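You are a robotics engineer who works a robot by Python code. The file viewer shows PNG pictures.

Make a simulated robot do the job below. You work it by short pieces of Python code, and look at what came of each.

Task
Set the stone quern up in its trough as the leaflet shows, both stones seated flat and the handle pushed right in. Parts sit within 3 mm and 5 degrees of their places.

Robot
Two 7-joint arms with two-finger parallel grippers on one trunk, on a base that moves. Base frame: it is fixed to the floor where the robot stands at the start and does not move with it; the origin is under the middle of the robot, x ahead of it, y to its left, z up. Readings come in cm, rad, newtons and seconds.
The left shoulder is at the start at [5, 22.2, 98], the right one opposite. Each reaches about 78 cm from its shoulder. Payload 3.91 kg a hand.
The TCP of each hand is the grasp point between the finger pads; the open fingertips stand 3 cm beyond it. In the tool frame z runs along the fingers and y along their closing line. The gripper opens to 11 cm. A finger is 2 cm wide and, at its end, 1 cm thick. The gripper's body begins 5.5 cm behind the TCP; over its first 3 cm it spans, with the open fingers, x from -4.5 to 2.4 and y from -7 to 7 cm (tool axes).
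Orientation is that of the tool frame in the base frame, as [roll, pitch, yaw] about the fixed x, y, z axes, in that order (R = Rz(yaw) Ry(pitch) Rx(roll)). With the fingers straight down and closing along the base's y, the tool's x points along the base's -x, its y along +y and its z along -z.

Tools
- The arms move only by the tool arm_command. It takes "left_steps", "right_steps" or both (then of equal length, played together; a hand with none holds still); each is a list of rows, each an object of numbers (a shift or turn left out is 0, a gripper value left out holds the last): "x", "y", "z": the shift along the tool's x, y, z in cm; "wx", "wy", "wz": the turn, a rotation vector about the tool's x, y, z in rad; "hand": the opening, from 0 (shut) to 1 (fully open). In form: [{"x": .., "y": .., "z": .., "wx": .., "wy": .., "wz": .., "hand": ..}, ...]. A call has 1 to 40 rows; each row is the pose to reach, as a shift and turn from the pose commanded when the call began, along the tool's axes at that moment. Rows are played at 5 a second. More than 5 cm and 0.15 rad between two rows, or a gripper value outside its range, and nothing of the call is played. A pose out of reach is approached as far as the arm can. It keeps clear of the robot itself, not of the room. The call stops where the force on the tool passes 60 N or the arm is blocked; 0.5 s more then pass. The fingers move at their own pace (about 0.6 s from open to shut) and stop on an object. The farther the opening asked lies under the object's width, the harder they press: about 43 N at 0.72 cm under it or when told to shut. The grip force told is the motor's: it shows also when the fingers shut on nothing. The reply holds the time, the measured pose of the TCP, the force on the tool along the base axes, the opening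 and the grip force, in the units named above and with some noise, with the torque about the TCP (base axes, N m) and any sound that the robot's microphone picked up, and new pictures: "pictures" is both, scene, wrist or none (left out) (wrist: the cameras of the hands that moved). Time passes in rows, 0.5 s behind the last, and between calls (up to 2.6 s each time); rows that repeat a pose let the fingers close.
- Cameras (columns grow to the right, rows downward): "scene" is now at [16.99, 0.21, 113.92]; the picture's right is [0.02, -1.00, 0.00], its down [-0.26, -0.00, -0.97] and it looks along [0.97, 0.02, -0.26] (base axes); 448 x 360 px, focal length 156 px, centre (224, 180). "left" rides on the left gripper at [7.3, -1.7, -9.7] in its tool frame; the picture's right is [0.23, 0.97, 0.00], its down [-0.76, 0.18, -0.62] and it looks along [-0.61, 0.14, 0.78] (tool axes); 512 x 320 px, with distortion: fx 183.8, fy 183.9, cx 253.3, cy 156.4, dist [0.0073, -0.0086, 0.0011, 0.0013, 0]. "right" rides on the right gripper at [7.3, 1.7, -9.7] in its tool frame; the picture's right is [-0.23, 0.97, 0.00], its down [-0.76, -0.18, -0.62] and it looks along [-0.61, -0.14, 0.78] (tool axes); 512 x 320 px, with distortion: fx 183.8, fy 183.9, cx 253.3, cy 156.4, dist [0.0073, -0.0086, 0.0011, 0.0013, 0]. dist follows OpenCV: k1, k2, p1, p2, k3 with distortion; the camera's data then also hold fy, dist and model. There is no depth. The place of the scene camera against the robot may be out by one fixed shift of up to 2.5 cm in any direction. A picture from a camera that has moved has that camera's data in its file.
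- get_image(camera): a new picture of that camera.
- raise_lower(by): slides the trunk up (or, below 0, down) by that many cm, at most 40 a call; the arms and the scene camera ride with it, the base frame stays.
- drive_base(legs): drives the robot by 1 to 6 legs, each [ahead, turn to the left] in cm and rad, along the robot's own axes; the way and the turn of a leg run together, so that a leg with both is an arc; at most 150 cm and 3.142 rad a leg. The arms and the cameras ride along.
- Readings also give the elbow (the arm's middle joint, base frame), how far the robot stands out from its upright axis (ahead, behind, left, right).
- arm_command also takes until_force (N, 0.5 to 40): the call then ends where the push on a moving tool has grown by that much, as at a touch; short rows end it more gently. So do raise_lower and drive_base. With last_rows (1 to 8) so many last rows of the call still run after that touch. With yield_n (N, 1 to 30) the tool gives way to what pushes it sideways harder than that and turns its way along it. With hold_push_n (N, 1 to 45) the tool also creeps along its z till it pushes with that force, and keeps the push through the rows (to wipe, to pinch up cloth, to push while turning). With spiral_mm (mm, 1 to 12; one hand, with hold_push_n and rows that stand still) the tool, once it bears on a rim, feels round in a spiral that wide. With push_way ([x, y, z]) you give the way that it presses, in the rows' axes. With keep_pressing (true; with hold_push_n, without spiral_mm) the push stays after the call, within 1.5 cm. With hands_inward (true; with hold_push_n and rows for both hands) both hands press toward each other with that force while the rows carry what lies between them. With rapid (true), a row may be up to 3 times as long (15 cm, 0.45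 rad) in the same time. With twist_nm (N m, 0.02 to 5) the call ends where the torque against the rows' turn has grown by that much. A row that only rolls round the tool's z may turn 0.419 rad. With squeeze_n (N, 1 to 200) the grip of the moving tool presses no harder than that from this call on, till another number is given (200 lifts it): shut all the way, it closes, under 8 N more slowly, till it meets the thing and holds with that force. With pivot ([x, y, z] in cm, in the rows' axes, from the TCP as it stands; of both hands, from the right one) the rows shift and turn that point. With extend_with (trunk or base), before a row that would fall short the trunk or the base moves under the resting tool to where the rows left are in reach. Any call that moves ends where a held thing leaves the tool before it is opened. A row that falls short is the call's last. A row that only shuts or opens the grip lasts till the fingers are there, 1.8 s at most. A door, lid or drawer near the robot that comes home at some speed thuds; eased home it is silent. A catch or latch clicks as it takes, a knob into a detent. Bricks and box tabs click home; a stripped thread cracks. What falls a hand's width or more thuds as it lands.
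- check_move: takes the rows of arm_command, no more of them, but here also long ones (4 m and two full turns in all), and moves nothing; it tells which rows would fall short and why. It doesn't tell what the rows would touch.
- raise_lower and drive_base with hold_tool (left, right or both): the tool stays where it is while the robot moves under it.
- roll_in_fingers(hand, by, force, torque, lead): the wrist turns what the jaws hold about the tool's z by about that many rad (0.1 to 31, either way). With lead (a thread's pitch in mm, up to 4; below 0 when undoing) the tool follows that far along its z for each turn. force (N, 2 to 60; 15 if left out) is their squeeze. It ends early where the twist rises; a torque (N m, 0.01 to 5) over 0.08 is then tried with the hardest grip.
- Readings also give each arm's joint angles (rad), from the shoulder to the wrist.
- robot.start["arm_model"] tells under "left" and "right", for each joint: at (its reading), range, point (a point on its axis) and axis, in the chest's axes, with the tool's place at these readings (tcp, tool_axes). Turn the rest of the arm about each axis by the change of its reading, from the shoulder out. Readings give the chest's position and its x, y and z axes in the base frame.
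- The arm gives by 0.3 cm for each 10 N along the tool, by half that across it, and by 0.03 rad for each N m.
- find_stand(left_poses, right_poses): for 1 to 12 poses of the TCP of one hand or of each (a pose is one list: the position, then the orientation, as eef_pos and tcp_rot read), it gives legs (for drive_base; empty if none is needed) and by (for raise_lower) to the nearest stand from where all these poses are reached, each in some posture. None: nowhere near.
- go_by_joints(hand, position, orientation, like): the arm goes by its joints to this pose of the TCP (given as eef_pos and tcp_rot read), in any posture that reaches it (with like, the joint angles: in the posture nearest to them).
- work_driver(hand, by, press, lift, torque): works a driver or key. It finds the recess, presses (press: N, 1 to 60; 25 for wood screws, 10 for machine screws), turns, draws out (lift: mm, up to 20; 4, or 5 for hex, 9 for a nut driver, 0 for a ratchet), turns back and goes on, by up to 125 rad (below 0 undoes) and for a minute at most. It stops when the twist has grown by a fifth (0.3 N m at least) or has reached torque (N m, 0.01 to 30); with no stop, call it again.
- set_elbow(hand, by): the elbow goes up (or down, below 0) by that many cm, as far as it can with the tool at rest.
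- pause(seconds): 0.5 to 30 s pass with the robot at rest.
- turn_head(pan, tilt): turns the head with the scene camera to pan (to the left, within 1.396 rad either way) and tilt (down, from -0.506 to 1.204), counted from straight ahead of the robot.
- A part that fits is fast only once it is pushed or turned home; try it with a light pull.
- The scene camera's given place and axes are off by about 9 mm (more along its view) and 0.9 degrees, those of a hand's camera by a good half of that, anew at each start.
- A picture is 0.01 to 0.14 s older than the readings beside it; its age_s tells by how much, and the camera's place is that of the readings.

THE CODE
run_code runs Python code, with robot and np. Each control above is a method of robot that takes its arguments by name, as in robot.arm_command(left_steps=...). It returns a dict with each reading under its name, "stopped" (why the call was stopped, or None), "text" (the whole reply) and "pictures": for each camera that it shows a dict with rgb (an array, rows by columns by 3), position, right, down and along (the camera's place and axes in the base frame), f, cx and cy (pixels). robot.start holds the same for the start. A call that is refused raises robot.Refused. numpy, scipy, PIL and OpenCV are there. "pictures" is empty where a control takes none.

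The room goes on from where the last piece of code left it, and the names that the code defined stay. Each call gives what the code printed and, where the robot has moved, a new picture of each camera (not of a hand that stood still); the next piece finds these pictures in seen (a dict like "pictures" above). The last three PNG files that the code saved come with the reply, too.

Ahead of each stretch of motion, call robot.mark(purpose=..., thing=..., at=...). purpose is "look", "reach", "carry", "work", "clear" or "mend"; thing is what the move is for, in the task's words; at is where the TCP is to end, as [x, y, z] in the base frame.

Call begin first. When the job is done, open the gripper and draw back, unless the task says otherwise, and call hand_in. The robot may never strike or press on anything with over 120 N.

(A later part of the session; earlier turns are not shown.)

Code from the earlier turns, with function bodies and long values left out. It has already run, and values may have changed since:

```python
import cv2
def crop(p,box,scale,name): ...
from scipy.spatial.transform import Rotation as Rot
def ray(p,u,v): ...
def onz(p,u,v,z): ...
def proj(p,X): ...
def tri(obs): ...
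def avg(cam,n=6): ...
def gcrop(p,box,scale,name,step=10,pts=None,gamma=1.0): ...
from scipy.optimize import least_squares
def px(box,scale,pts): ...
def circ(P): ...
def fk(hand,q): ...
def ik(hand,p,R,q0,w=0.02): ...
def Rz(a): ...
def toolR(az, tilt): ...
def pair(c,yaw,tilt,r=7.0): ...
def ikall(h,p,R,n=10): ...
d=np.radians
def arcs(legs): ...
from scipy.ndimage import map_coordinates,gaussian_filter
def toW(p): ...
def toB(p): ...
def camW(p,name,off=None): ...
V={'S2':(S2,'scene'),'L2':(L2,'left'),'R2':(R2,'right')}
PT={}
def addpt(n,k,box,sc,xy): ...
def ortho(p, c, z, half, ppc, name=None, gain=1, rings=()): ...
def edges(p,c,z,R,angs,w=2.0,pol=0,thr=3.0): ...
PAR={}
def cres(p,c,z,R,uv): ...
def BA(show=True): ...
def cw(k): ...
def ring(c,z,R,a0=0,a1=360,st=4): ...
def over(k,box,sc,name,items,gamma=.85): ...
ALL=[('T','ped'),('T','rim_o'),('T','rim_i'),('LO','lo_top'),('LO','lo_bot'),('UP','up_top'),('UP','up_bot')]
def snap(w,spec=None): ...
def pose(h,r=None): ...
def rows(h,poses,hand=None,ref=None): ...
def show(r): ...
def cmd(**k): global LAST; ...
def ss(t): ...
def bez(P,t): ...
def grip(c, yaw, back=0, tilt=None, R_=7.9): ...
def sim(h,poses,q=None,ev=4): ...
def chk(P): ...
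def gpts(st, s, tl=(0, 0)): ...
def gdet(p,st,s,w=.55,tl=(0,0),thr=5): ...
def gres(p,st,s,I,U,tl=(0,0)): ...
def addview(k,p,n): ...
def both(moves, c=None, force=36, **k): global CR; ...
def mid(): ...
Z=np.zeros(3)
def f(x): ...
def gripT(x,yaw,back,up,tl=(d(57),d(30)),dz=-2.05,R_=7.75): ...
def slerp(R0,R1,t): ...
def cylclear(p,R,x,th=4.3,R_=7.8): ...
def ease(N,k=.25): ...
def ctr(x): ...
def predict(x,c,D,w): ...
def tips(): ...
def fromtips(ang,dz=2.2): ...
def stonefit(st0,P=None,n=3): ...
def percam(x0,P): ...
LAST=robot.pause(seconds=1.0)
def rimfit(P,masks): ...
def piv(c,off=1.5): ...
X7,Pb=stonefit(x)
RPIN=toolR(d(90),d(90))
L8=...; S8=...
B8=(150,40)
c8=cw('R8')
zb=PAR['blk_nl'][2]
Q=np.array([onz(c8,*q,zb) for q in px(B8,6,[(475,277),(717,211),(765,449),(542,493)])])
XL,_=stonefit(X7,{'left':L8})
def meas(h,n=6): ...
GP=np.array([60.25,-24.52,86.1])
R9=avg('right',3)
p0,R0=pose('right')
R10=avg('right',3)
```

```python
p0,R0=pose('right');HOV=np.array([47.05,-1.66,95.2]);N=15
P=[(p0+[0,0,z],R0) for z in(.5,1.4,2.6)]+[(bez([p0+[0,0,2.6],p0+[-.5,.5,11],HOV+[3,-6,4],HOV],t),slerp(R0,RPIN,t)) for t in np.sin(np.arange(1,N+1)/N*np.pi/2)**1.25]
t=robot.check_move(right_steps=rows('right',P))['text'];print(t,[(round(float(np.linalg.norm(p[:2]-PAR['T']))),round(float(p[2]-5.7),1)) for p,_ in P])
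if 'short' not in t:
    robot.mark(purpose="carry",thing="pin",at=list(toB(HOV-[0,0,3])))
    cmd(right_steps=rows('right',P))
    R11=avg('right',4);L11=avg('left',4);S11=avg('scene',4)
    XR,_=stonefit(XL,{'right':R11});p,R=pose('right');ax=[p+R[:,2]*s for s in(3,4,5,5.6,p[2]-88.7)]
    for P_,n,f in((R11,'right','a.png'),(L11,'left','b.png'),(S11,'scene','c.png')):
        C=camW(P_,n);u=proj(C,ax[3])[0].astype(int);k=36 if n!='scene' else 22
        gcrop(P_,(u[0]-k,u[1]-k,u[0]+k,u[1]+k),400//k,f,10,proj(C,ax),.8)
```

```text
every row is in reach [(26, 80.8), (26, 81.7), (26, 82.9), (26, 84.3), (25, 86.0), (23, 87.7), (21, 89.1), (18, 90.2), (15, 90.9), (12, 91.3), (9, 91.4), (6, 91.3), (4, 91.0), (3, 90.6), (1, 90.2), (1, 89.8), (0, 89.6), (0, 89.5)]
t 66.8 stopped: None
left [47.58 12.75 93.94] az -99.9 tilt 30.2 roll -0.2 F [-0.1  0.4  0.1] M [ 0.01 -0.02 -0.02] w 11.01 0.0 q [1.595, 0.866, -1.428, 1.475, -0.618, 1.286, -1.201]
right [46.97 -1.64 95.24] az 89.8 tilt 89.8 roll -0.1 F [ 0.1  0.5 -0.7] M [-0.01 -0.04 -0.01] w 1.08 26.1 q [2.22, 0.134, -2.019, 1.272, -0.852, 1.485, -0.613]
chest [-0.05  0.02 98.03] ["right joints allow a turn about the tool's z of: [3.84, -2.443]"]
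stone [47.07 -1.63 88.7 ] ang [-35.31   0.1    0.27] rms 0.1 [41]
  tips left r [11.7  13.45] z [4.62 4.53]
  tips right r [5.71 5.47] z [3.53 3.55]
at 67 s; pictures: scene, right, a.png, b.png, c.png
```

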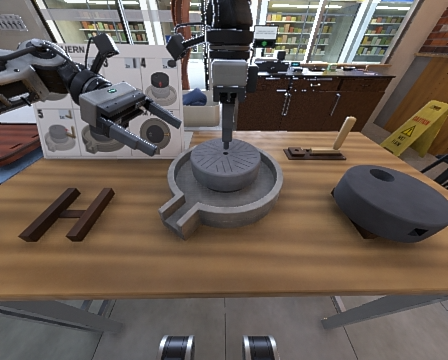

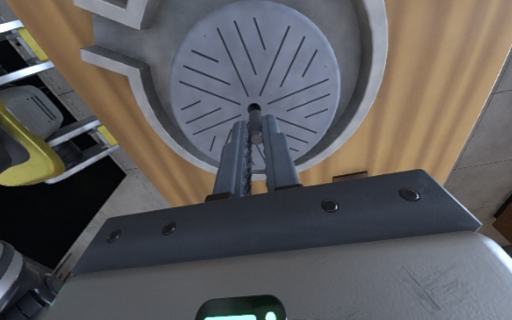

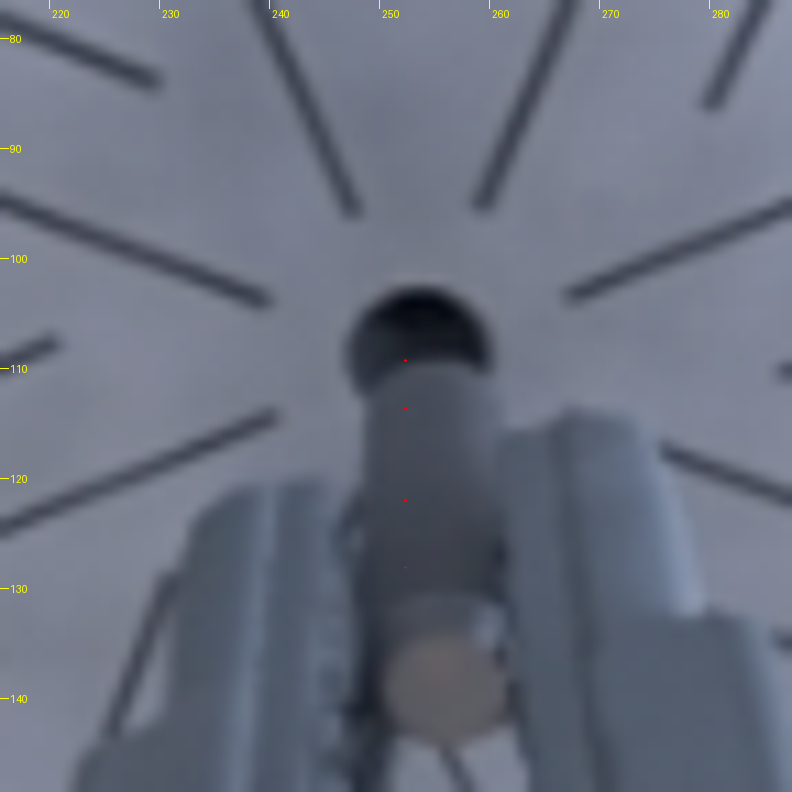

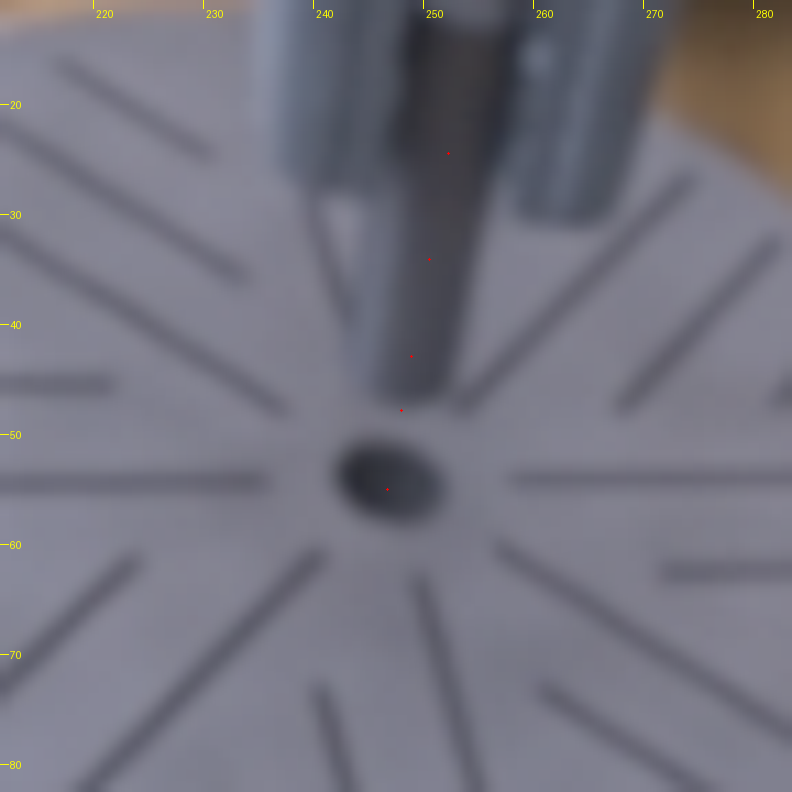

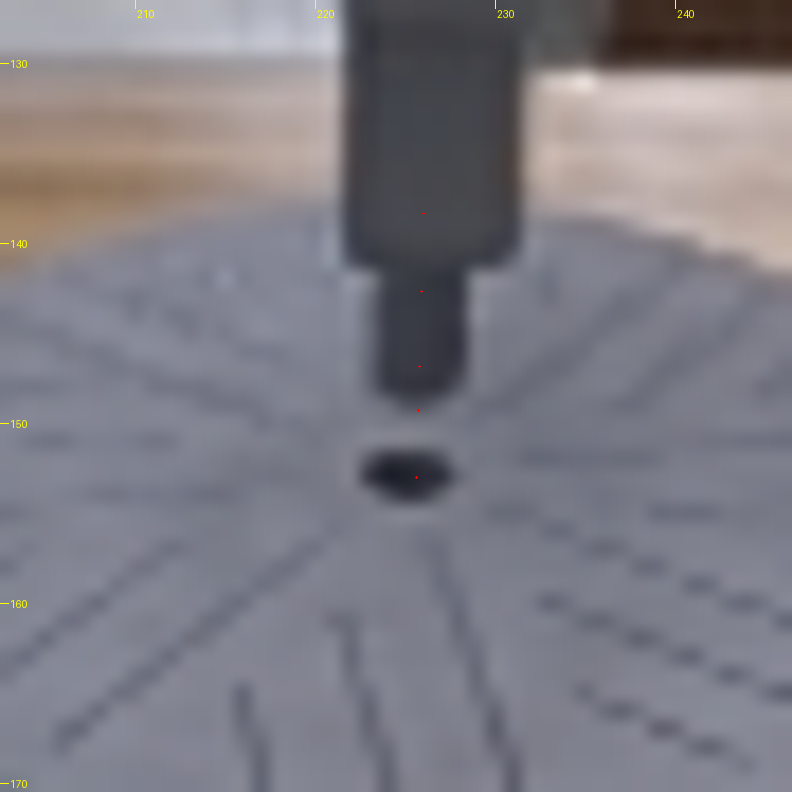

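```python
p0,R0=pose('right');D=np.array([-.05,.12,-3.35])
cmd(right_steps=rows('right',[(p0+D*[min(1,4*t),min(1,4*t),t],R0) for t in np.arange(1,13)/12]),until_force=6)
def tripics(X,k0=36):
    global PP3
    PP3={n:avg(n,3) for n in('right','left','scene')}
    for n,f in(('right','a.png'),('left','b.png'),('scene','c.png')):
        C=camW(PP3[n],n);u=proj(C,X)[0].astype(int);k=k0 if n!='scene' else int(k0*.6)
        gcrop(PP3[n],(u[0]-k,u[1]-k,u[0]+k,u[1]+k),400//k,f,10,None,.8)
tripics([47.05,-1.65,89.5])
```

```text
t 69.5 stopped: None
left [47.56 12.74 93.96] az -99.9 tilt 30.2 roll -0.2 F [ 1.1 -0.5  0.1] M [0.   0.   0.02] w 11.01 0.0 q [1.597, 0.866, -1.428, 1.475, -0.618, 1.286, -1.199]
right [46.93 -1.58 92.14] az 89.8 tilt 89.8 roll -0.0 F [0.  0.  3.7] M [-0.    0.03  0.  ] w 1.08 26.1 q [2.196, 0.134, -2.063, 1.332, -0.864, 1.4, -0.593]
chest [-0.07  0.02 97.98] ["right joints allow a turn about the tool's z of: [3.84, -2.443]"]
at 70 s; pictures: scene, right, a.png, b.png, c.png
```

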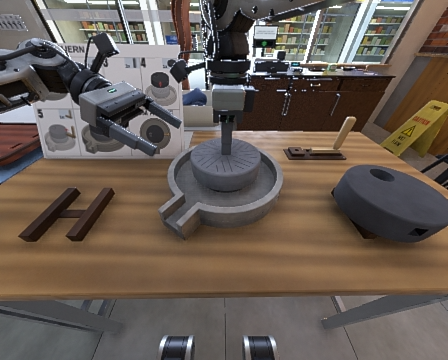

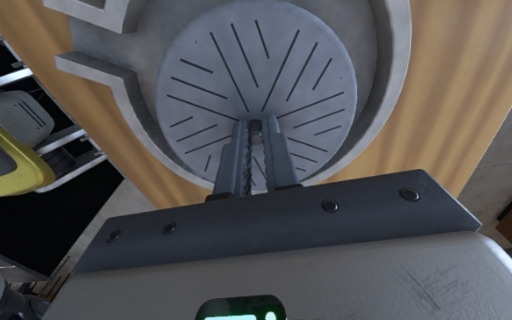

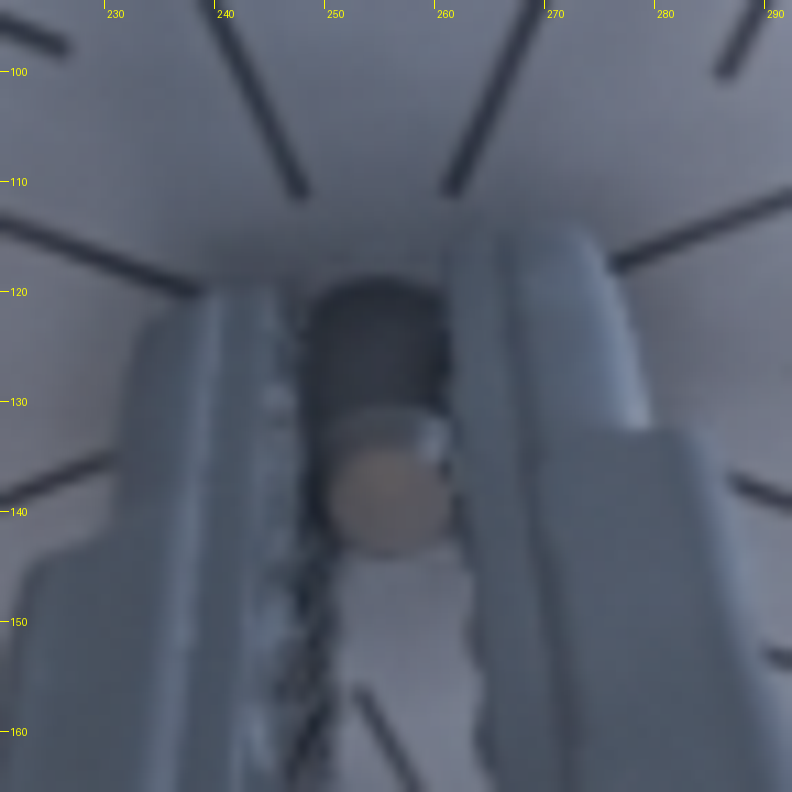

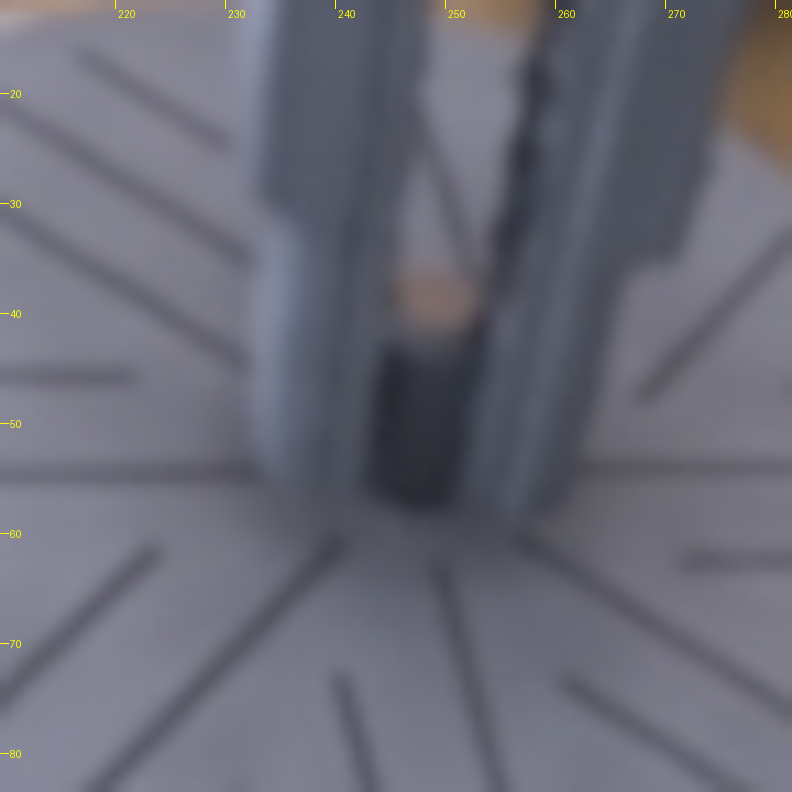

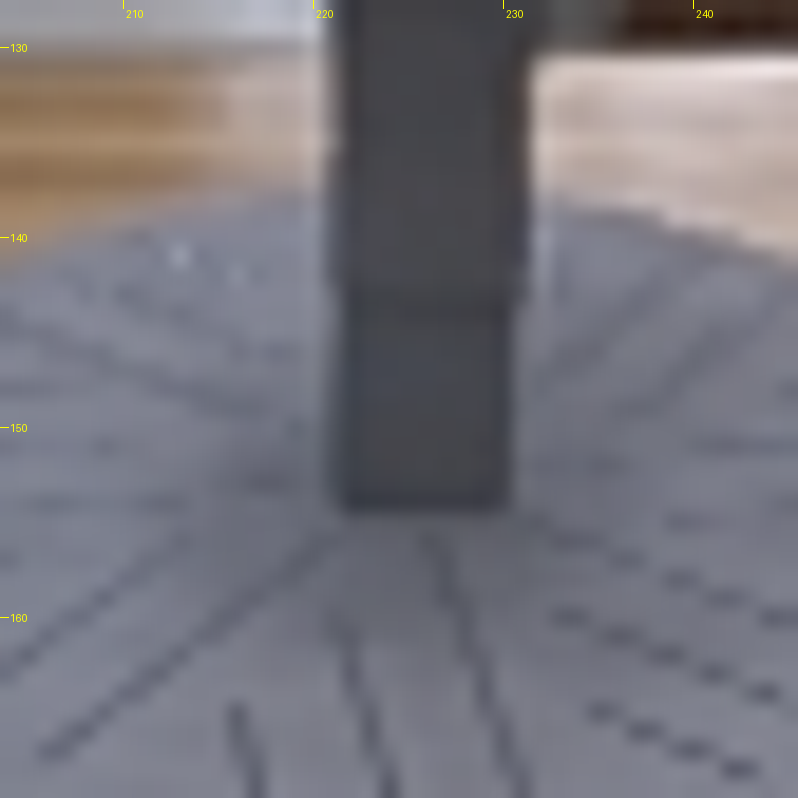

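```python
robot.mark(purpose="work",thing="pin",at=list(toB(pose('right')[0])))
cmd(right_steps=[{'z':.15},{'z':.3}])
```

```text
t 70.1 stopped: None
left [47.37 12.69 93.97] az -99.9 tilt 30.3 roll -0.2 F [0.6 0.2 0. ] M [0.01 0.   0.03] w 11.01 0.1 q [1.597, 0.866, -1.428, 1.475, -0.618, 1.286, -1.199]
right [46.94 -1.58 92.13] az 89.8 tilt 89.7 roll -0.1 F [-2.5 -0.7  8.1] M [-0.04  0.09  0.02] w 1.08 25.8 q [2.192, 0.134, -2.063, 1.328, -0.864, 1.401, -0.595]
chest [ 0.03 -0.01 98.02] ["right joints allow a turn about the tool's z of: [3.84, -2.443]"]
at 70 s; pictures: scene
```

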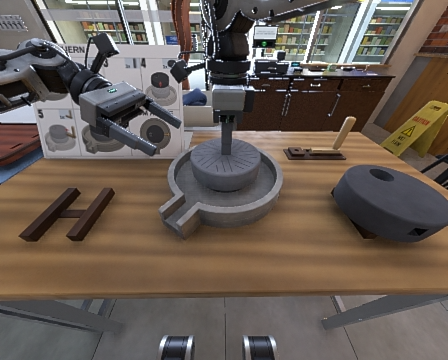

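```python
XU=np.r_[PAR['UP'],87.4,0,0,0];e=PAR['feed'][:2]-PAR['UP'];print('feed',np.degrees(np.arctan2(e[1],e[0])),np.linalg.norm(e))
def planU(yaw,tl=(d(38),d(38))):
    G=gripT(XU,yaw,2.5,6.5,tl,dz=-2.7);N=22;P={}
    p0,R0=pose('right');p1,R1=G['right']
    pre=[(p0,R0),(p0+[0,0,.3],R0),(p0+[0,0,.6],R0),(p0+[0,0,1.6],R0)]
    u=np.arange(1,N+1)/N
    P['right']=pre+[(bez([p0+[0,0,2.6],p0+[0,-4,7],p1+[3,6,7],p1],t),slerp(R0,R1,ss(v))) for t,v in zip(ease(N),u)]+[(p1,R1)]*3
    p0,R0=pose('left');p1,R1=G['left']
    P['left']=[(p0,R0)]*7+[(bez([p0,p0+[0,-2,7],p1+[3,10,5],p1],t),slerp(R0,R1,ss(v))) for t,v in zip(ease(N),u)]
    rot=d(64.7)
    more=[gripT(XU,yaw,.4,0,tl,dz=-2.7),gripT(XU,yaw,-1.5,0,tl,dz=-2.7)]+[gripT(np.r_[PAR['UP']+(PAR['T']-PAR['UP'])*f,z,0,0,0],yaw+rot*g,-1.5,0,tl,dz=-2.7) for f,g,z in((0,0,90),(.25,.25,93),(.5,.5,97),(.75,.75,98),(1,1,98),(1,1,94))]
    return G,P,more
for y in(-26,-30,-34):
    G,PATH,more=planU(d(y));print(y,end=' ');chk({h:PATH[h]+[m[h] for m in more] for h in PATH})
G,PATH,more=planU(d(-30))
for h in PATH:
    q=sim(h,PATH[h],ev=6);sim(h,[m[h] for m in more],q,1)
    print([round(float(cylclear(p,R,XL+[0,0,1.9 if h=='left' else 0,0,0,0],6)),1) for p,R in PATH[h]]);print([round(float(cylclear(p,R,XU,5.5)),1) for p,R in PATH[h]])
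print([round(float(np.linalg.norm(a[0]-b[0]))) for a,b in zip(PATH['left'],PATH['right'])])
```

```text
feed -9.0914046782098 3.948037388626355
-26 every row is in reach
-30 every row is in reach
-34 left hand would fall short: row 31, 32 (row 31: joint 2 at its end (1 is at the shoulder); short by 0.5 cm and 0.0 rad; another posture of the arm reaches the last pose; with extend_with the robot looks for a place from which the rows are in reach)
right 5 0.0 0.53 [ 2.23  0.15 -2.04  1.3  -0.84  1.45 -0.6 ] [ 29. -25. 116.]
right 11 0.0 0.51 [ 2.37  0.63 -2.05  1.7  -0.86  1.28 -0.53] [ 23. -38. 115.]
right 17 0.0 0.41 [ 2.56  1.51 -2.09  1.97 -0.96  1.44 -0.67] [  8. -52. 100.]
right 23 0.0 0.36 [ 2.57  1.96 -2.01  1.85 -1.    1.64 -0.88] [  1. -50.  89.]
right 0 0.0 0.39 [ 2.53  2.07 -2.17  1.91 -1.08  1.5  -0.99] [ -1. -49.  87.]
right 1 0.0 0.35 [ 2.54  2.04 -2.22  1.94 -1.08  1.44 -0.96] [ -1. -50.  87.]
right 2 0.0 0.4 [ 2.56  2.   -2.17  1.94 -1.05  1.47 -0.9 ] [ -0. -50.  88.]
right 3 0.0 0.28 [ 2.47  1.59 -2.29  1.86 -0.74  1.29 -1.1 ] [  7. -52.  98.]
right 4 0.0 0.4 [ 2.26  1.17 -2.17  1.66 -0.45  1.3  -1.31] [ 16. -49. 106.]
right 5 0.0 0.52 [ 2.07  0.78 -2.04  1.35 -0.31  1.43 -1.49] [ 25. -42. 108.]
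right 6 0.0 0.28 [ 1.9   0.32 -1.96  0.8  -0.25  1.73 -1.66] [ 33. -30. 107.]
right 7 0.0 0.35 [ 1.84  0.35 -1.98  0.86 -0.28  1.65 -1.71] [ 33. -31. 105.]
[0.4, 0.7, 1.0, 2.0, 3.1, 3.3, 3.6, 3.9, 4.3, 4.9, 5.7, 6.8, 8.3, 10.5, 13.1, 16.1, 18.9, 21.6, 24.2, 26.6, 28.8, 30.3, 31.2, 31.8, 32.0, 32.1, 32.1, 32.1, 32.1]
[21.6, 21.7, 21.9, 22.4, 22.9, 22.7, 22.4, 21.8, 20.8, 19.4, 17.5, 15.4, 13.1, 10.9, 9.0, 7.5, 6.6, 6.2, 5.7, 5.1, 4.4, 4.0, 3.7, 3.6, 3.7, 3.7, 3.7, 3.7, 3.7]
left 5 0.0 0.72 [ 1.6   0.87 -1.43  1.48 -0.62  1.28 -1.2 ] [26. 44. 99.]
left 11 0.0 0.68 [ 1.65  0.8  -1.42  1.44 -0.62  1.32 -1.16] [ 27.  42. 100.]
left 17 0.0 0.75 [ 1.71  0.45 -1.45  1.33 -0.65  1.25 -1.07] [ 32.  33. 102.]
left 23 0.0 0.34 [ 1.7  -0.06 -1.5   0.96 -0.7   1.22 -1.12] [ 34.  19. 102.]
left 0 0.0 0.11 [ 1.56 -0.29 -1.57  0.76 -0.75  1.16 -1.23] [33. 12. 98.]
left 1 0.0 0.06 [ 1.56 -0.34 -1.57  0.73 -0.75  1.15 -1.22] [32. 10. 98.]
left 2 0.0 0.06 [ 1.61 -0.34 -1.55  0.72 -0.73  1.18 -1.19] [32. 10. 99.]
left 3 0.0 0.5 [ 1.75  0.1  -1.64  1.37 -0.79  0.82 -0.79] [ 34.  23. 103.]
left 4 0.0 0.79 [ 1.98  0.39 -1.78  1.72 -0.85  0.61 -0.45] [ 31.  32. 109.]
left 5 0.0 0.54 [ 2.25  0.58 -2.02  1.97 -0.96  0.43 -0.12] [ 26.  37. 114.]
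left 6 0.0 0.29 [ 2.5   0.69 -2.28  2.14 -1.27  0.35  0.35] [ 20.  40. 116.]
left 7 0.0 0.24 [ 2.43  0.68 -2.32  2.18 -1.62  0.27  0.62] [ 22.  40. 115.]
[4.7, 4.7, 4.7, 4.7, 4.7, 4.7, 4.7, 4.7, 4.8, 4.7, 4.5, 4.3, 4.2, 4.4, 4.7, 4.7, 4.7, 4.5, 4.1, 4.0, 4.7, 4.7, 4.0, 3.7, 4.2, 4.6, 4.7, 4.9, 4.9]
[36.2, 36.2, 36.2, 36.2, 36.2, 36.2, 36.2, 36.2, 36.2, 36.1, 35.7, 35.0, 33.8, 32.1, 30.1, 27.9, 25.6, 23.1, 20.5, 17.8, 15.3, 12.8, 10.4, 8.1, 6.4, 5.2, 4.3, 3.8, 3.7]
[14, 14, 14, 14, 14, 15, 15, 16, 17, 19, 21, 23, 24, 26, 27, 28, 29, 30, 30, 30, 30, 29, 28, 26, 25, 23, 23, 22, 22]
at 70 s; pictures: scene
```

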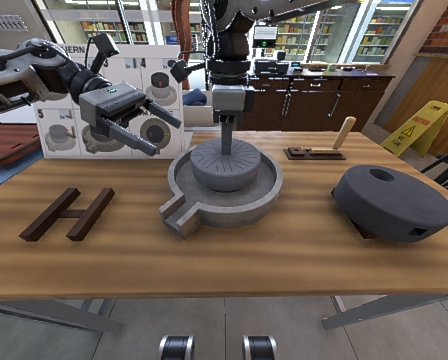

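```python
YAW=d(-29);TLU=(d(39),d(39))
G,PATH,more=planU(YAW,TLU)
HAND=[.2,.25,.25,.28]+list(np.linspace(.3,1,12))+[1]*13
t=robot.check_move(**{h+'_steps':rows(h,PATH[h]+[m[h] for m in more]) for h in PATH})['text'];print(t)
if 'short' not in t:
    robot.mark(purpose="reach",thing="upper stone",at=list(toB(more[0]['right'][0])))
    p0,R0=pose('right')
    cmd(left_steps=rows('left',PATH['left']),right_steps=rows('right',PATH['right'],HAND,ref=(p0-[0,0,.35],R0)),squeeze_n=200)
    print(G['left'][0],G['right'][0])
    S12=avg('scene');L12=avg('left');R12=avg('right');addview('L12',L12,'left');addview('R12',R12,'right');V['S12']=(S12,'scene')
    over('L12',(130,0,390,190),5,'a.png',ALL[5:],.7);over('R12',(130,0,390,190),5,'b.png',ALL[5:],.7);gcrop(S12,(180,125,270,200),10,'c.png',10)
```

```text
every row is in reach
t 76.3 stopped: None
left [ 42.48 -23.23  92.4 ] az -119.3 tilt 38.7 roll 0.1 F [0.1 0.1 0. ] M [-0.03 -0.    0.03] w 11.01 0.1 q [1.677, -0.237, -1.503, 0.782, -0.728, 1.248, -1.148]
right [ 32.05 -42.32  92.29] az 61.2 tilt 39.5 roll 0.1 F [ 0.6 -0.5  0.3] M [0.03 0.   0.01] w 10.95 0.0 q [2.513, 1.946, -1.988, 1.824, -0.979, 1.635, -0.922]
chest [ 0.09 -0.1  97.93] ["left joints allow a turn about the tool's z of: [1.92, -4.538]", "right joints allow a turn about the tool's z of: [4.014, -2.094]"]
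[ 42.48879485 -23.19448034  92.31081521] [ 31.89973759 -42.29764531  92.31081521]
at 76 s; pictures: scene, right, left, a.png, b.png, c.png
```

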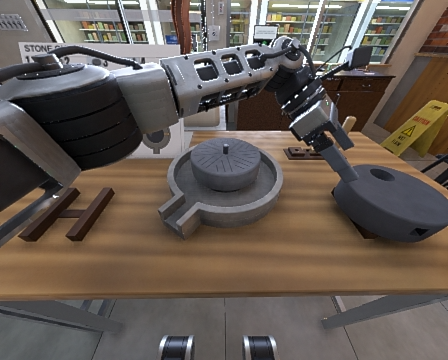

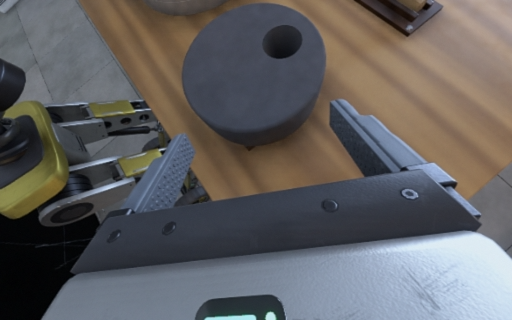

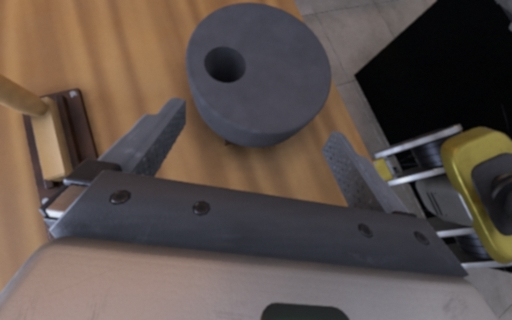

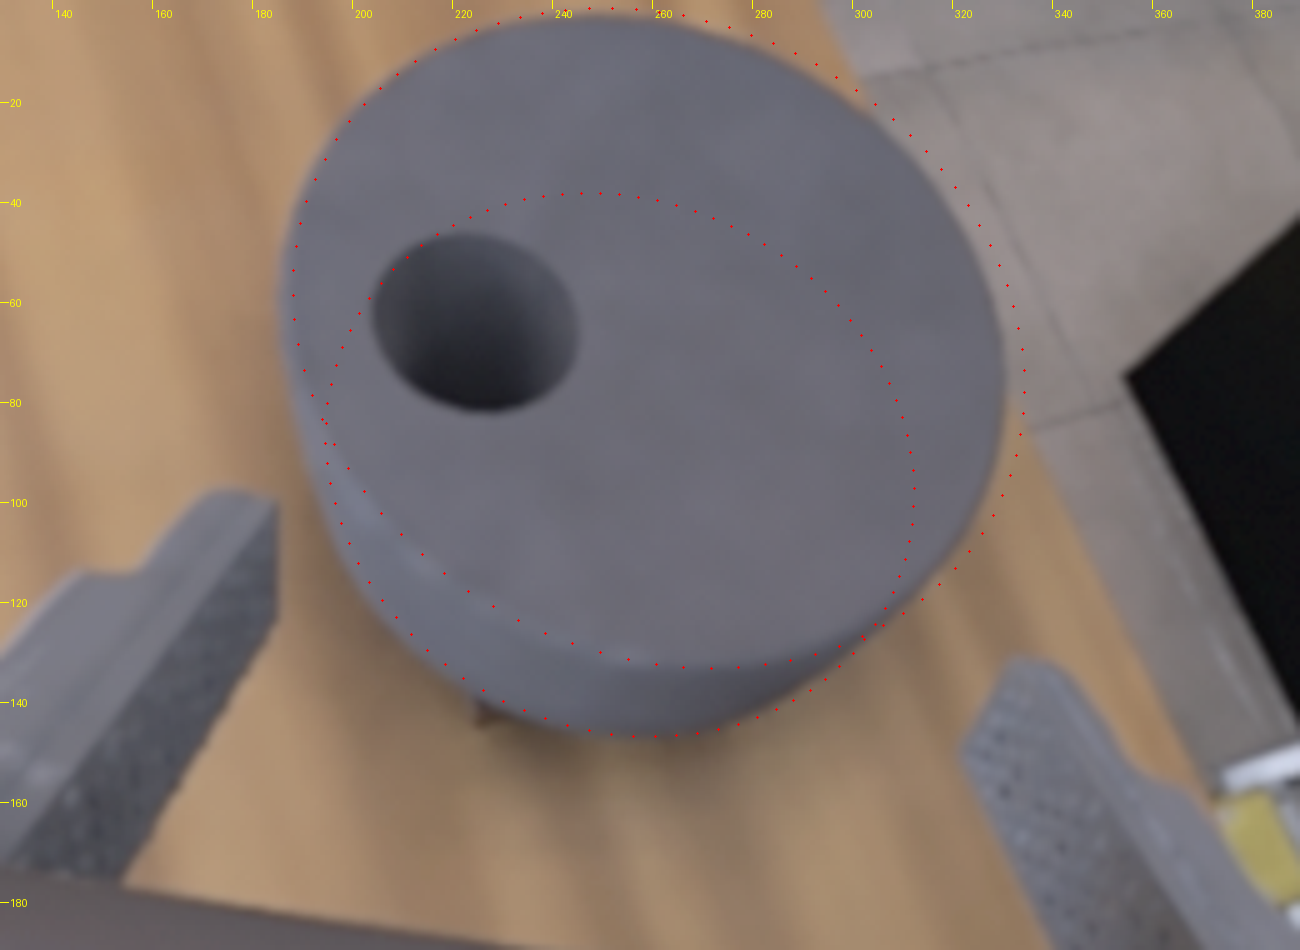

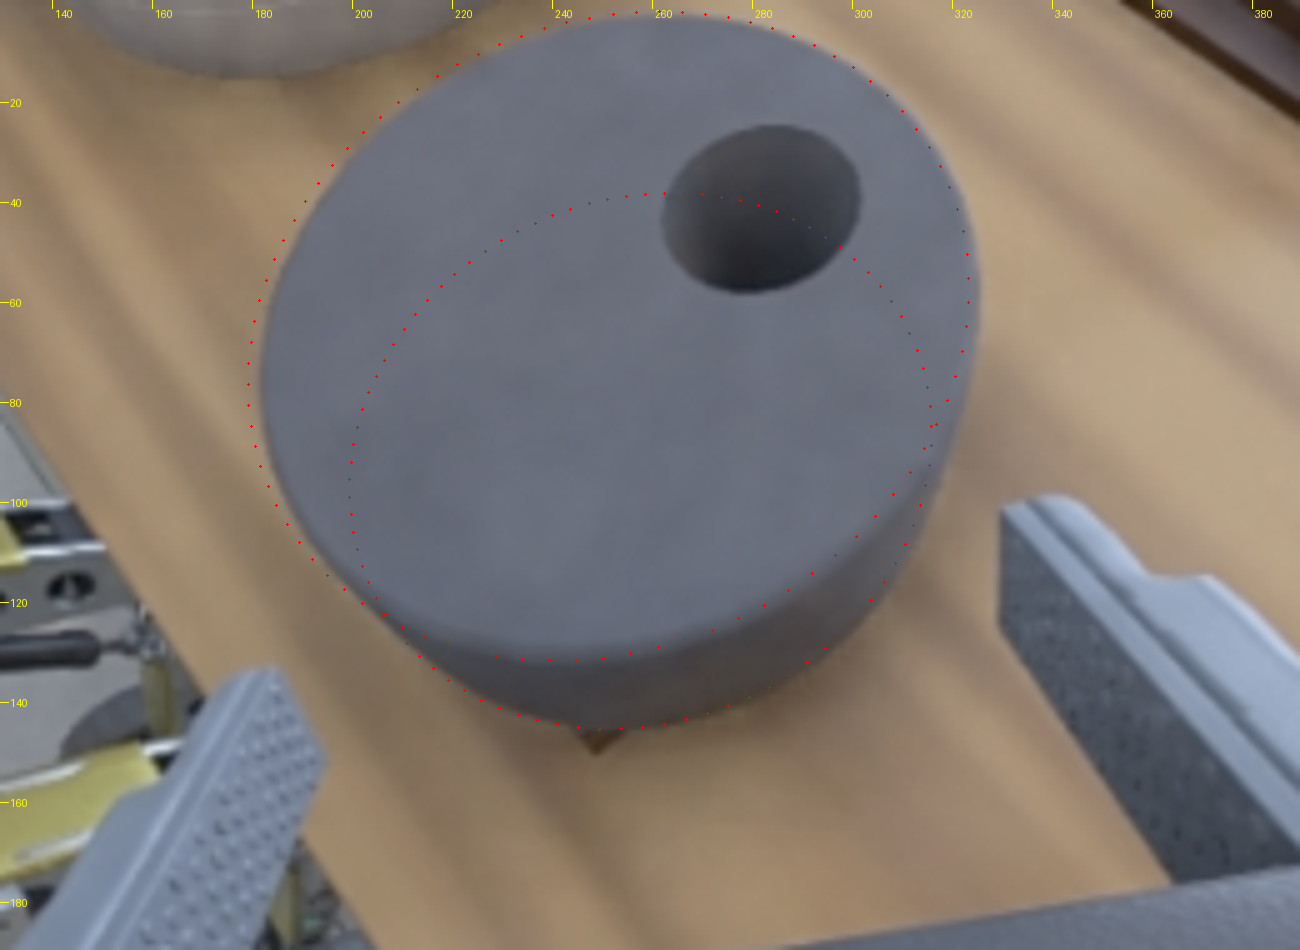

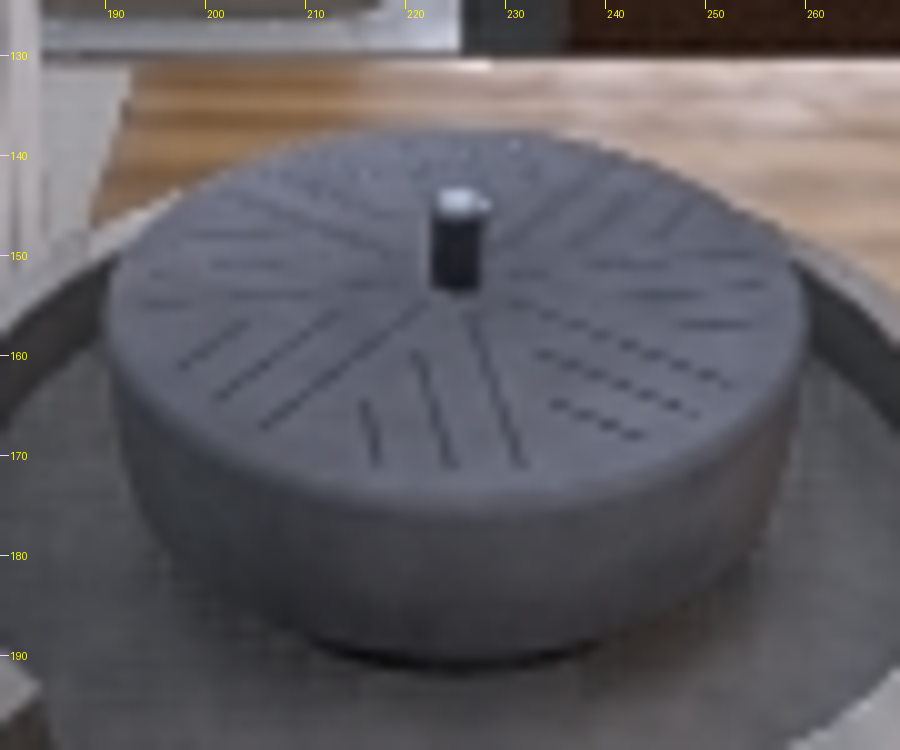

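```python
SH=np.array([7.75,5.5,.3,3.9,2.1]) # R,H,chamfer,feed offset,feed radius
_a=d(np.arange(0,360,2));_c=np.c_[np.cos(_a),np.sin(_a),0*_a]
def uR(x): return Rot.from_rotvec([x[4],x[5],0]).as_matrix()@Rz(x[3])
def upts(x,s):
    P=np.concatenate([_c*r+[0,0,z] for r,z in((s[0]-s[2],0),(s[0],-s[2]),(s[0],s[2]-s[1]),(s[0]-s[2],-s[1]))])
    F=_c*s[4]+[s[3],0,0];R=uR(x);return P@R.T+x[:3],F@R.T+x[:3]
def udet(C,x,s,w=4,mask=None,thr=2.5):
    img=gaussian_filter(C['rgb'].astype(float),(.5,.5,0));out=[]
    for kind,P in enumerate(upts(x,s)):
        U=proj(C,P);hull=cv2.convexHull(U.astype(np.float32))[:,0].astype(float);hull=np.r_[hull,hull[:1]]
        L=np.r_[0,np.cumsum(np.linalg.norm(np.diff(hull,axis=0),axis=1))];cen=hull.mean(0)
        at=lambda l:np.array([np.interp(l%L[-1],L,hull[:,0]),np.interp(l%L[-1],L,hull[:,1])])
        for l in np.arange(0,L[-1],L[-1]/(70 if kind==0 else 30)):
            u=at(l);t=at(l+1)-at(l-1);t/=np.linalg.norm(t);n=np.array([t[1],-t[0]]);n*=np.sign(n@(u-cen))
            o=np.arange(-w,w+.01,.1);q=u+o[:,None]*n
            if q.min()<0 or q[:,0].max()>img.shape[1]-1 or q[:,1].max()>img.shape[0]-1 or (mask and not mask(*u)):continue
            pr=np.stack([map_coordinates(img[...,k],[q[:,1],q[:,0]],order=3,prefilter=False) for k in range(3)],1)
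            g=np.gradient(pr,.1,axis=0);m=np.linalg.norm(g,axis=1)/1.73 if kind==0 else g.mean(1);i=m.argmax()
            if 1<i<len(o)-2 and m[i]>thr: out.append((kind,*q[i],*n))
    return np.array(out)
def ures(C,x,s,E):
    r=np.zeros(len(E))
    for kind,P in enumerate(upts(x,s)):
        m=E[:,0]==kind
        if m.any(): r[m]=(E[m,3:5]@proj(C,P).T).max(1)-(E[m,1:3]*E[m,3:5]).sum(1)
    return r
Cs={k:cw(k) for k in('L12','R12','S12','R2')};x=np.r_[37.5,-32.75,87.4,d(-9),0,0];s=SH.copy()
for w_ in(4,2.5,2):
    E={k:udet(C,x,s,w_) for k,C in Cs.items()}
    def f(v): return np.concatenate([ures(C,np.r_[v[:3]+v[9+3*i:12+3*i],v[3],0,0],v[4:9],E[k])/.3 for i,(k,C) in enumerate(Cs.items())]+[v[9:]/np.repeat([.07,.07,.2,.2],3),[(v[6]-.3)/.1]])
    r=least_squares(f,np.r_[x[:4],s,np.zeros(12)],loss='soft_l1');x=np.r_[r.x[:4],0,0];s=r.x[4:9]
XU=x;SH=s;print(x[:3],np.degrees(x[3]),s,r.x[9:].reshape(4,3).round(2),np.std(r.fun))
gcrop(S12,(395,215,440,250),20,'a.png',5,proj(cw('S12'),[XU[:3]+r.x[15:18]+uR(XU)@[-np.sqrt(SH[0]**2-y*y),y,z] for y in(-.9,0,.9) for z in(-1.2,-2.1,-3)]),.6)
```

```text
[ 37.37757964 -32.84563831  87.19435108] -9.598232791456057 [7.83775045 5.46991985 0.31317348 4.03262818 2.02975871] [[ 0.03 -0.07 -0.05]
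 [-0.01  0.04  0.04]
 [-0.12  0.24  0.25]
 [-0.05 -0.02 -0.1 ]] 0.8946650843859617
at 76 s; pictures: a.png
```

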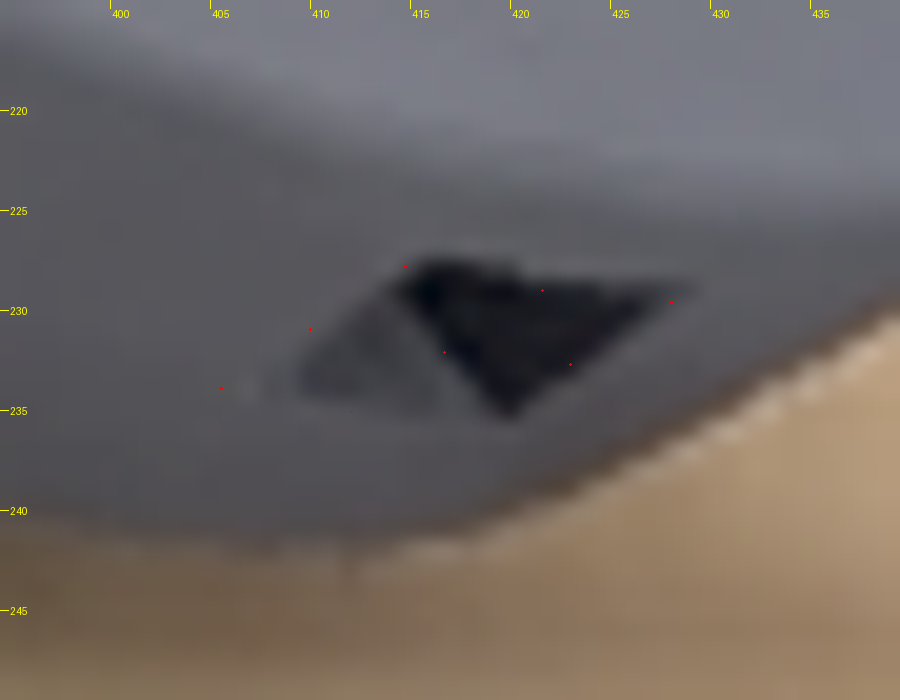

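```python
G1=gripT(XU,YAW,0.4,0,TLU,dz=-2.8,R_=7.8)
N=9;PATH={}
for h in G1:
    p0,R0=G[h];p1=G1[h][0];m=gripT(XU,YAW,2.2,.8,TLU,dz=-2.8)[h][0]
    PATH[h]=[(bez([p0,m,p1],ss(t)),G1[h][1]) for t in np.arange(1,N+1)/N]
cmd(left_steps=rows('left',PATH['left']),right_steps=rows('right',PATH['right'],1.0))
print(G1['left'][0],G1['right'][0])
CR={h:G1[h][1].copy() for h in G1}
if max(np.linalg.norm(LAST[h+'_contact_force']) for h in G1)<4 and not LAST['stopped']:
    both([(Z,Z)]*12,force=45)
MASK={'left':lambda u,v:not((u<190 and v>92) or (u>316 and v>126)),'right':lambda u,v:not((u>324 and v>94) or (u<198 and v>128)),'scene':None}
def ufit(x0,cams=('left','right'),P=None,ws=(6,4,2.5),quiet=False):
    P=P or {h:avg(h,3) for h in cams};C={h:camW(P[h],h) for h in cams};x=x0.copy();o=np.zeros(3*len(C))
    for w_ in ws:
        E={h:udet(C[h],x+np.r_[o[3*i:3*i+3],0,0,0],SH,w_,MASK[h]) for i,h in enumerate(C)}
        r=least_squares(lambda v:np.concatenate([ures(C[h],v[:6]+np.r_[v[6+3*i:9+3*i],0,0,0],SH,E[h])/.3 for i,h in enumerate(C)]+[v[6:]/.08]),np.r_[x,o],loss='cauchy',f_scale=1.5 if w_<3 else 5);x,o=r.x[:6],r.x[6:]
    print('upper',x[:3].round(2),'ang',np.degrees(x[3:]).round(2),'med',np.median(np.abs(r.fun)).round(2),[len(e) for e in E.values()],o.round(2))
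    if not quiet:
        for h,T in tips().items():
            Q=(T-x[:3])@uR(x);print('  tips',h,'r',np.hypot(Q[:,0],Q[:,1]).round(2),'z',Q[:,2].round(2))
    return x,P
U0,Pb=ufit(XU)
```

```text
t 78.4 stopped: None
left [ 41.6  -24.86  85.41] az -118.8 tilt 39.4 roll -0.2 F [-0.3 -0.  -0.3] M [-0.03  0.02  0.01] w 11.01 0.0 q [1.553, -0.276, -1.564, 0.789, -0.789, 1.143, -1.196]
right [ 33.   -40.54  85.47] az 60.7 tilt 38.7 roll 0.2 F [-0.3 -0.3  0.2] M [ 0.01 -0.01  0.01] w 10.95 0.0 q [2.471, 2.032, -2.161, 1.894, -1.058, 1.464, -1.031]
chest [ 0.1  -0.12 98.08] ["left joints allow a turn about the tool's z of: [1.92, -4.538]", "right joints allow a turn about the tool's z of: [4.189, -2.094]"]
[ 41.68830365 -25.06888634  85.50516629] [ 33.06685563 -40.62239028  85.50516629]
t 81.0 stopped: None
left [ 42.   -25.22  85.42] az -119.5 tilt 41.2 roll 0.1 F [14.4 39.8  2.4] M [ 0.47 -0.05 -0.87] w 11.02 0.7 q [1.566, -0.316, -1.566, 0.724, -0.801, 1.183, -1.203]
right [ 33.54 -40.09  85.46] az 60.5 tilt 40.3 roll 0.2 F [-24.6 -42.3  -0.2] M [-0.54  0.28  0.34] w 11.02 2.4 q [2.459, 1.995, -2.168, 1.908, -1.068, 1.436, -1.004]
chest [-0.17 -0.04 98.03] ["left joints allow a turn about the tool's z of: [1.92, -4.363]", "right joints allow a turn about the tool's z of: [4.189, -2.094]"]
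sum F [-10.2  -2.5   2.2] mid [ 37.77 -32.65  85.44]
upper [ 37.81 -32.87  87.31] ang [-8.39  0.87  0.02] med 0.61 [57, 50] [ 0.09 -0.07  0.01 -0.09  0.07 -0.01]
  tips left r [7.9  8.03] z [-3.16 -3.22]
  tips right r [7.86 7.68] z [-3.02 -2.89]
at 81 s; pictures: scene, right, left
```

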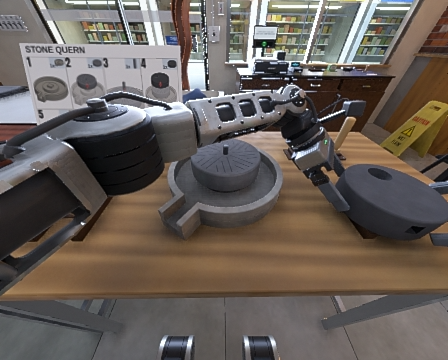

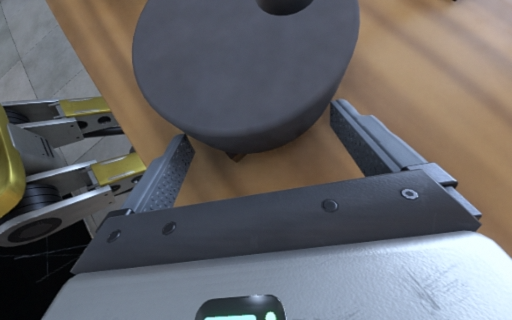

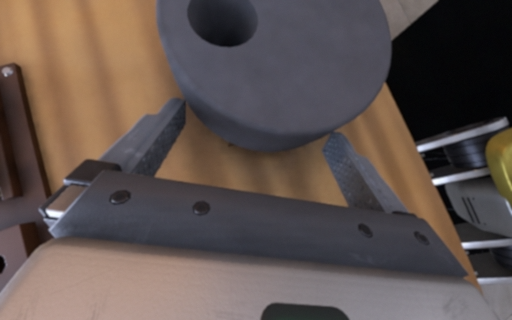

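```python
TP=np.array([47.06,-1.64])
robot.mark(purpose="carry",thing="upper stone",at=list(toB(gripT(np.r_[TP,94.2,0,0,0],YAW+d(64),0,0,TLU,dz=-2.9)['right'][0])))
dirT=np.r_[TP-U0[:2],0];dirT/=np.linalg.norm(dirT)
D=dirT*4.5+[0,0,3.8];w=np.array([0,0,d(8)])
both([(bez([Z,[0,0,2.4],D],t),w*t*t) for t in ease(15)],c=piv(U0[:3]-[0,0,3]),force=45)
U1,Pb=ufit(fromtips(U0[3]+w[2],3.05))
```

```text
t 84.4 stopped: None
left [ 42.44 -20.78  88.41] az -110.8 tilt 42.6 roll 0.4 F [ 12.9  43.  -12.7] M [ 0.91 -0.22 -0.34] w 11.02 0.7 q [1.662, -0.066, -1.59, 1.107, -0.838, 1.026, -0.939]
right [ 36.36 -36.31  88.8 ] az 67.5 tilt 40.6 roll 0.1 F [-13.4 -42.   -9.7] M [-0.73  0.19 -0.28] w 11.02 2.1 q [2.48, 1.792, -2.224, 1.888, -0.939, 1.377, -1.0]
chest [ 0.17 -0.1  97.95] ["left joints allow a turn about the tool's z of: [2.094, -4.538]", "right joints allow a turn about the tool's z of: [4.014, -2.094]"]
sum F [ -0.5   1.1 -22.4] mid [ 39.4  -28.54  88.6 ]
upper [ 39.64 -28.64  90.24] ang [ 0.27 -0.68  0.48] med 0.5 [54, 51] [-0.01 -0.05  0.02  0.01  0.05 -0.02]
  tips left r [7.65 7.91] z [-3.07 -3.02]
  tips right r [7.75 7.62] z [-2.73 -2.68]
at 84 s; pictures: scene, right, left
```

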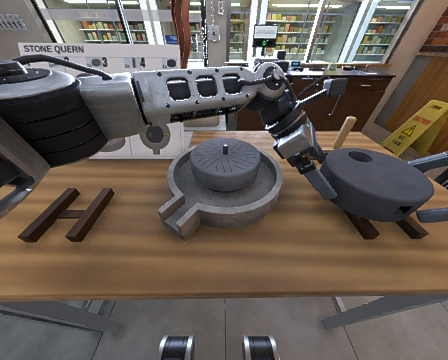

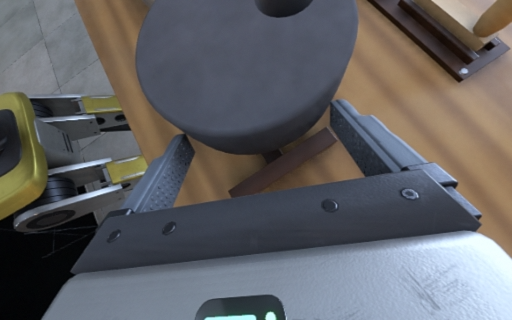

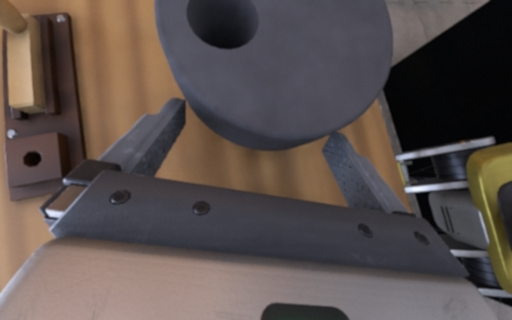

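```python
Dh=np.r_[TP-U1[:2],0];D=.62*Dh+[0,0,7.3];w=np.array([0,0,d(34)])
mv=[(bez([Z,.06*Dh+[0,0,4.5],.3*Dh+[0,0,7.5],D],t),w*t) for t in ease(36,.2)]
c=U1[:3]
pinx=np.r_[TP,90.6,0,0,0]
print([round(float(min(cylclear(Rz(w_[2])@(pose('left')[0]-c)+c+t_,Rz(w_[2])@pose('left')[1],XL),cylclear(Rz(w_[2])@(pose('left')[0]-c)+c+t_,Rz(w_[2])@pose('left')[1],pinx,2,1.0))),1) for t_,w_ in mv[::2]])
print([(round(float(np.linalg.norm((c+t_)[:2]-TP)),1),round(float((c+t_)[2]-5.5),1)) for t_,w_ in mv[::2]])
print(max(np.linalg.norm(a[0]-b[0]) for a,b in zip(mv,mv[1:]))*5)
chk({h:[(Rz(w_[2])@(pose(h)[0]-c)+c+t_,Rz(w_[2])@pose(h)[1]) for t_,w_ in mv] for h in CR})
```

```text
[3.3, 3.4, 3.7, 3.9, 4.1, 4.1, 4.2, 4.7, 5.2, 5.8, 5.2, 4.6, 4.0, 4.0, 4.1, 3.8, 3.1, 2.8]
[(28.0, 84.8), (27.9, 85.0), (27.6, 85.5), (27.2, 86.3), (26.5, 87.1), (25.8, 87.9), (24.8, 88.6), (23.8, 89.3), (22.7, 89.9), (21.4, 90.4), (20.1, 90.9), (18.6, 91.3), (17.1, 91.6), (15.4, 91.8), (13.7, 92.0), (12.2, 92.0), (11.2, 92.0), (10.7, 92.0)]
4.335718370983959
every row is in reach
at 84 s; pictures: scene
```

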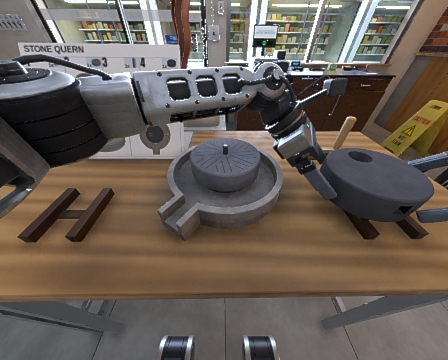

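```python
mv=[(bez([Z,.08*Dh+[0,0,5],.36*Dh+[0,0,7.5],D],t),w*t) for t in ease(40,.17)]
both(mv,c=piv(U1[:3]-[0,0,3]),force=45)
U2,Pb=ufit(fromtips(U1[3]+w[2],2.9))
```

```text
t 92.7 stopped: None
left [41.96 -4.22 95.57] az -76.7 tilt 42.9 roll 0.7 F [ -8.7  44.4 -15.1] M [ 0.94  0.3  -0.03] w 11.02 1.0 q [2.089, 0.555, -1.829, 1.89, -1.038, 0.649, -0.134]
right [ 45.62 -20.53  96.2 ] az 101.6 tilt 40.9 roll 0.1 F [  9.6 -43.2  -7.3] M [-0.73 -0.22  0.02] w 11.02 2.3 q [2.164, 0.93, -2.098, 1.459, -0.387, 1.4, -1.414]
chest [ 0.18 -0.06 97.95] ["left joints allow a turn about the tool's z of: [2.967, -4.538]", "right joints allow a turn about the tool's z of: [4.538, -1.745]"]
sum F [  0.9   1.2 -22.4] mid [ 43.79 -12.38  95.88]
upper [ 44.   -12.32  97.4 ] ang [33.99 -3.22 -0.87] med 0.75 [55, 53] [ 0.06 -0.07  0.01 -0.06  0.07 -0.01]
  tips left r [7.78 7.98] z [-2.89 -2.74]
  tips right r [7.69 7.59] z [-2.71 -2.73]
at 93 s; pictures: scene, right, left
```

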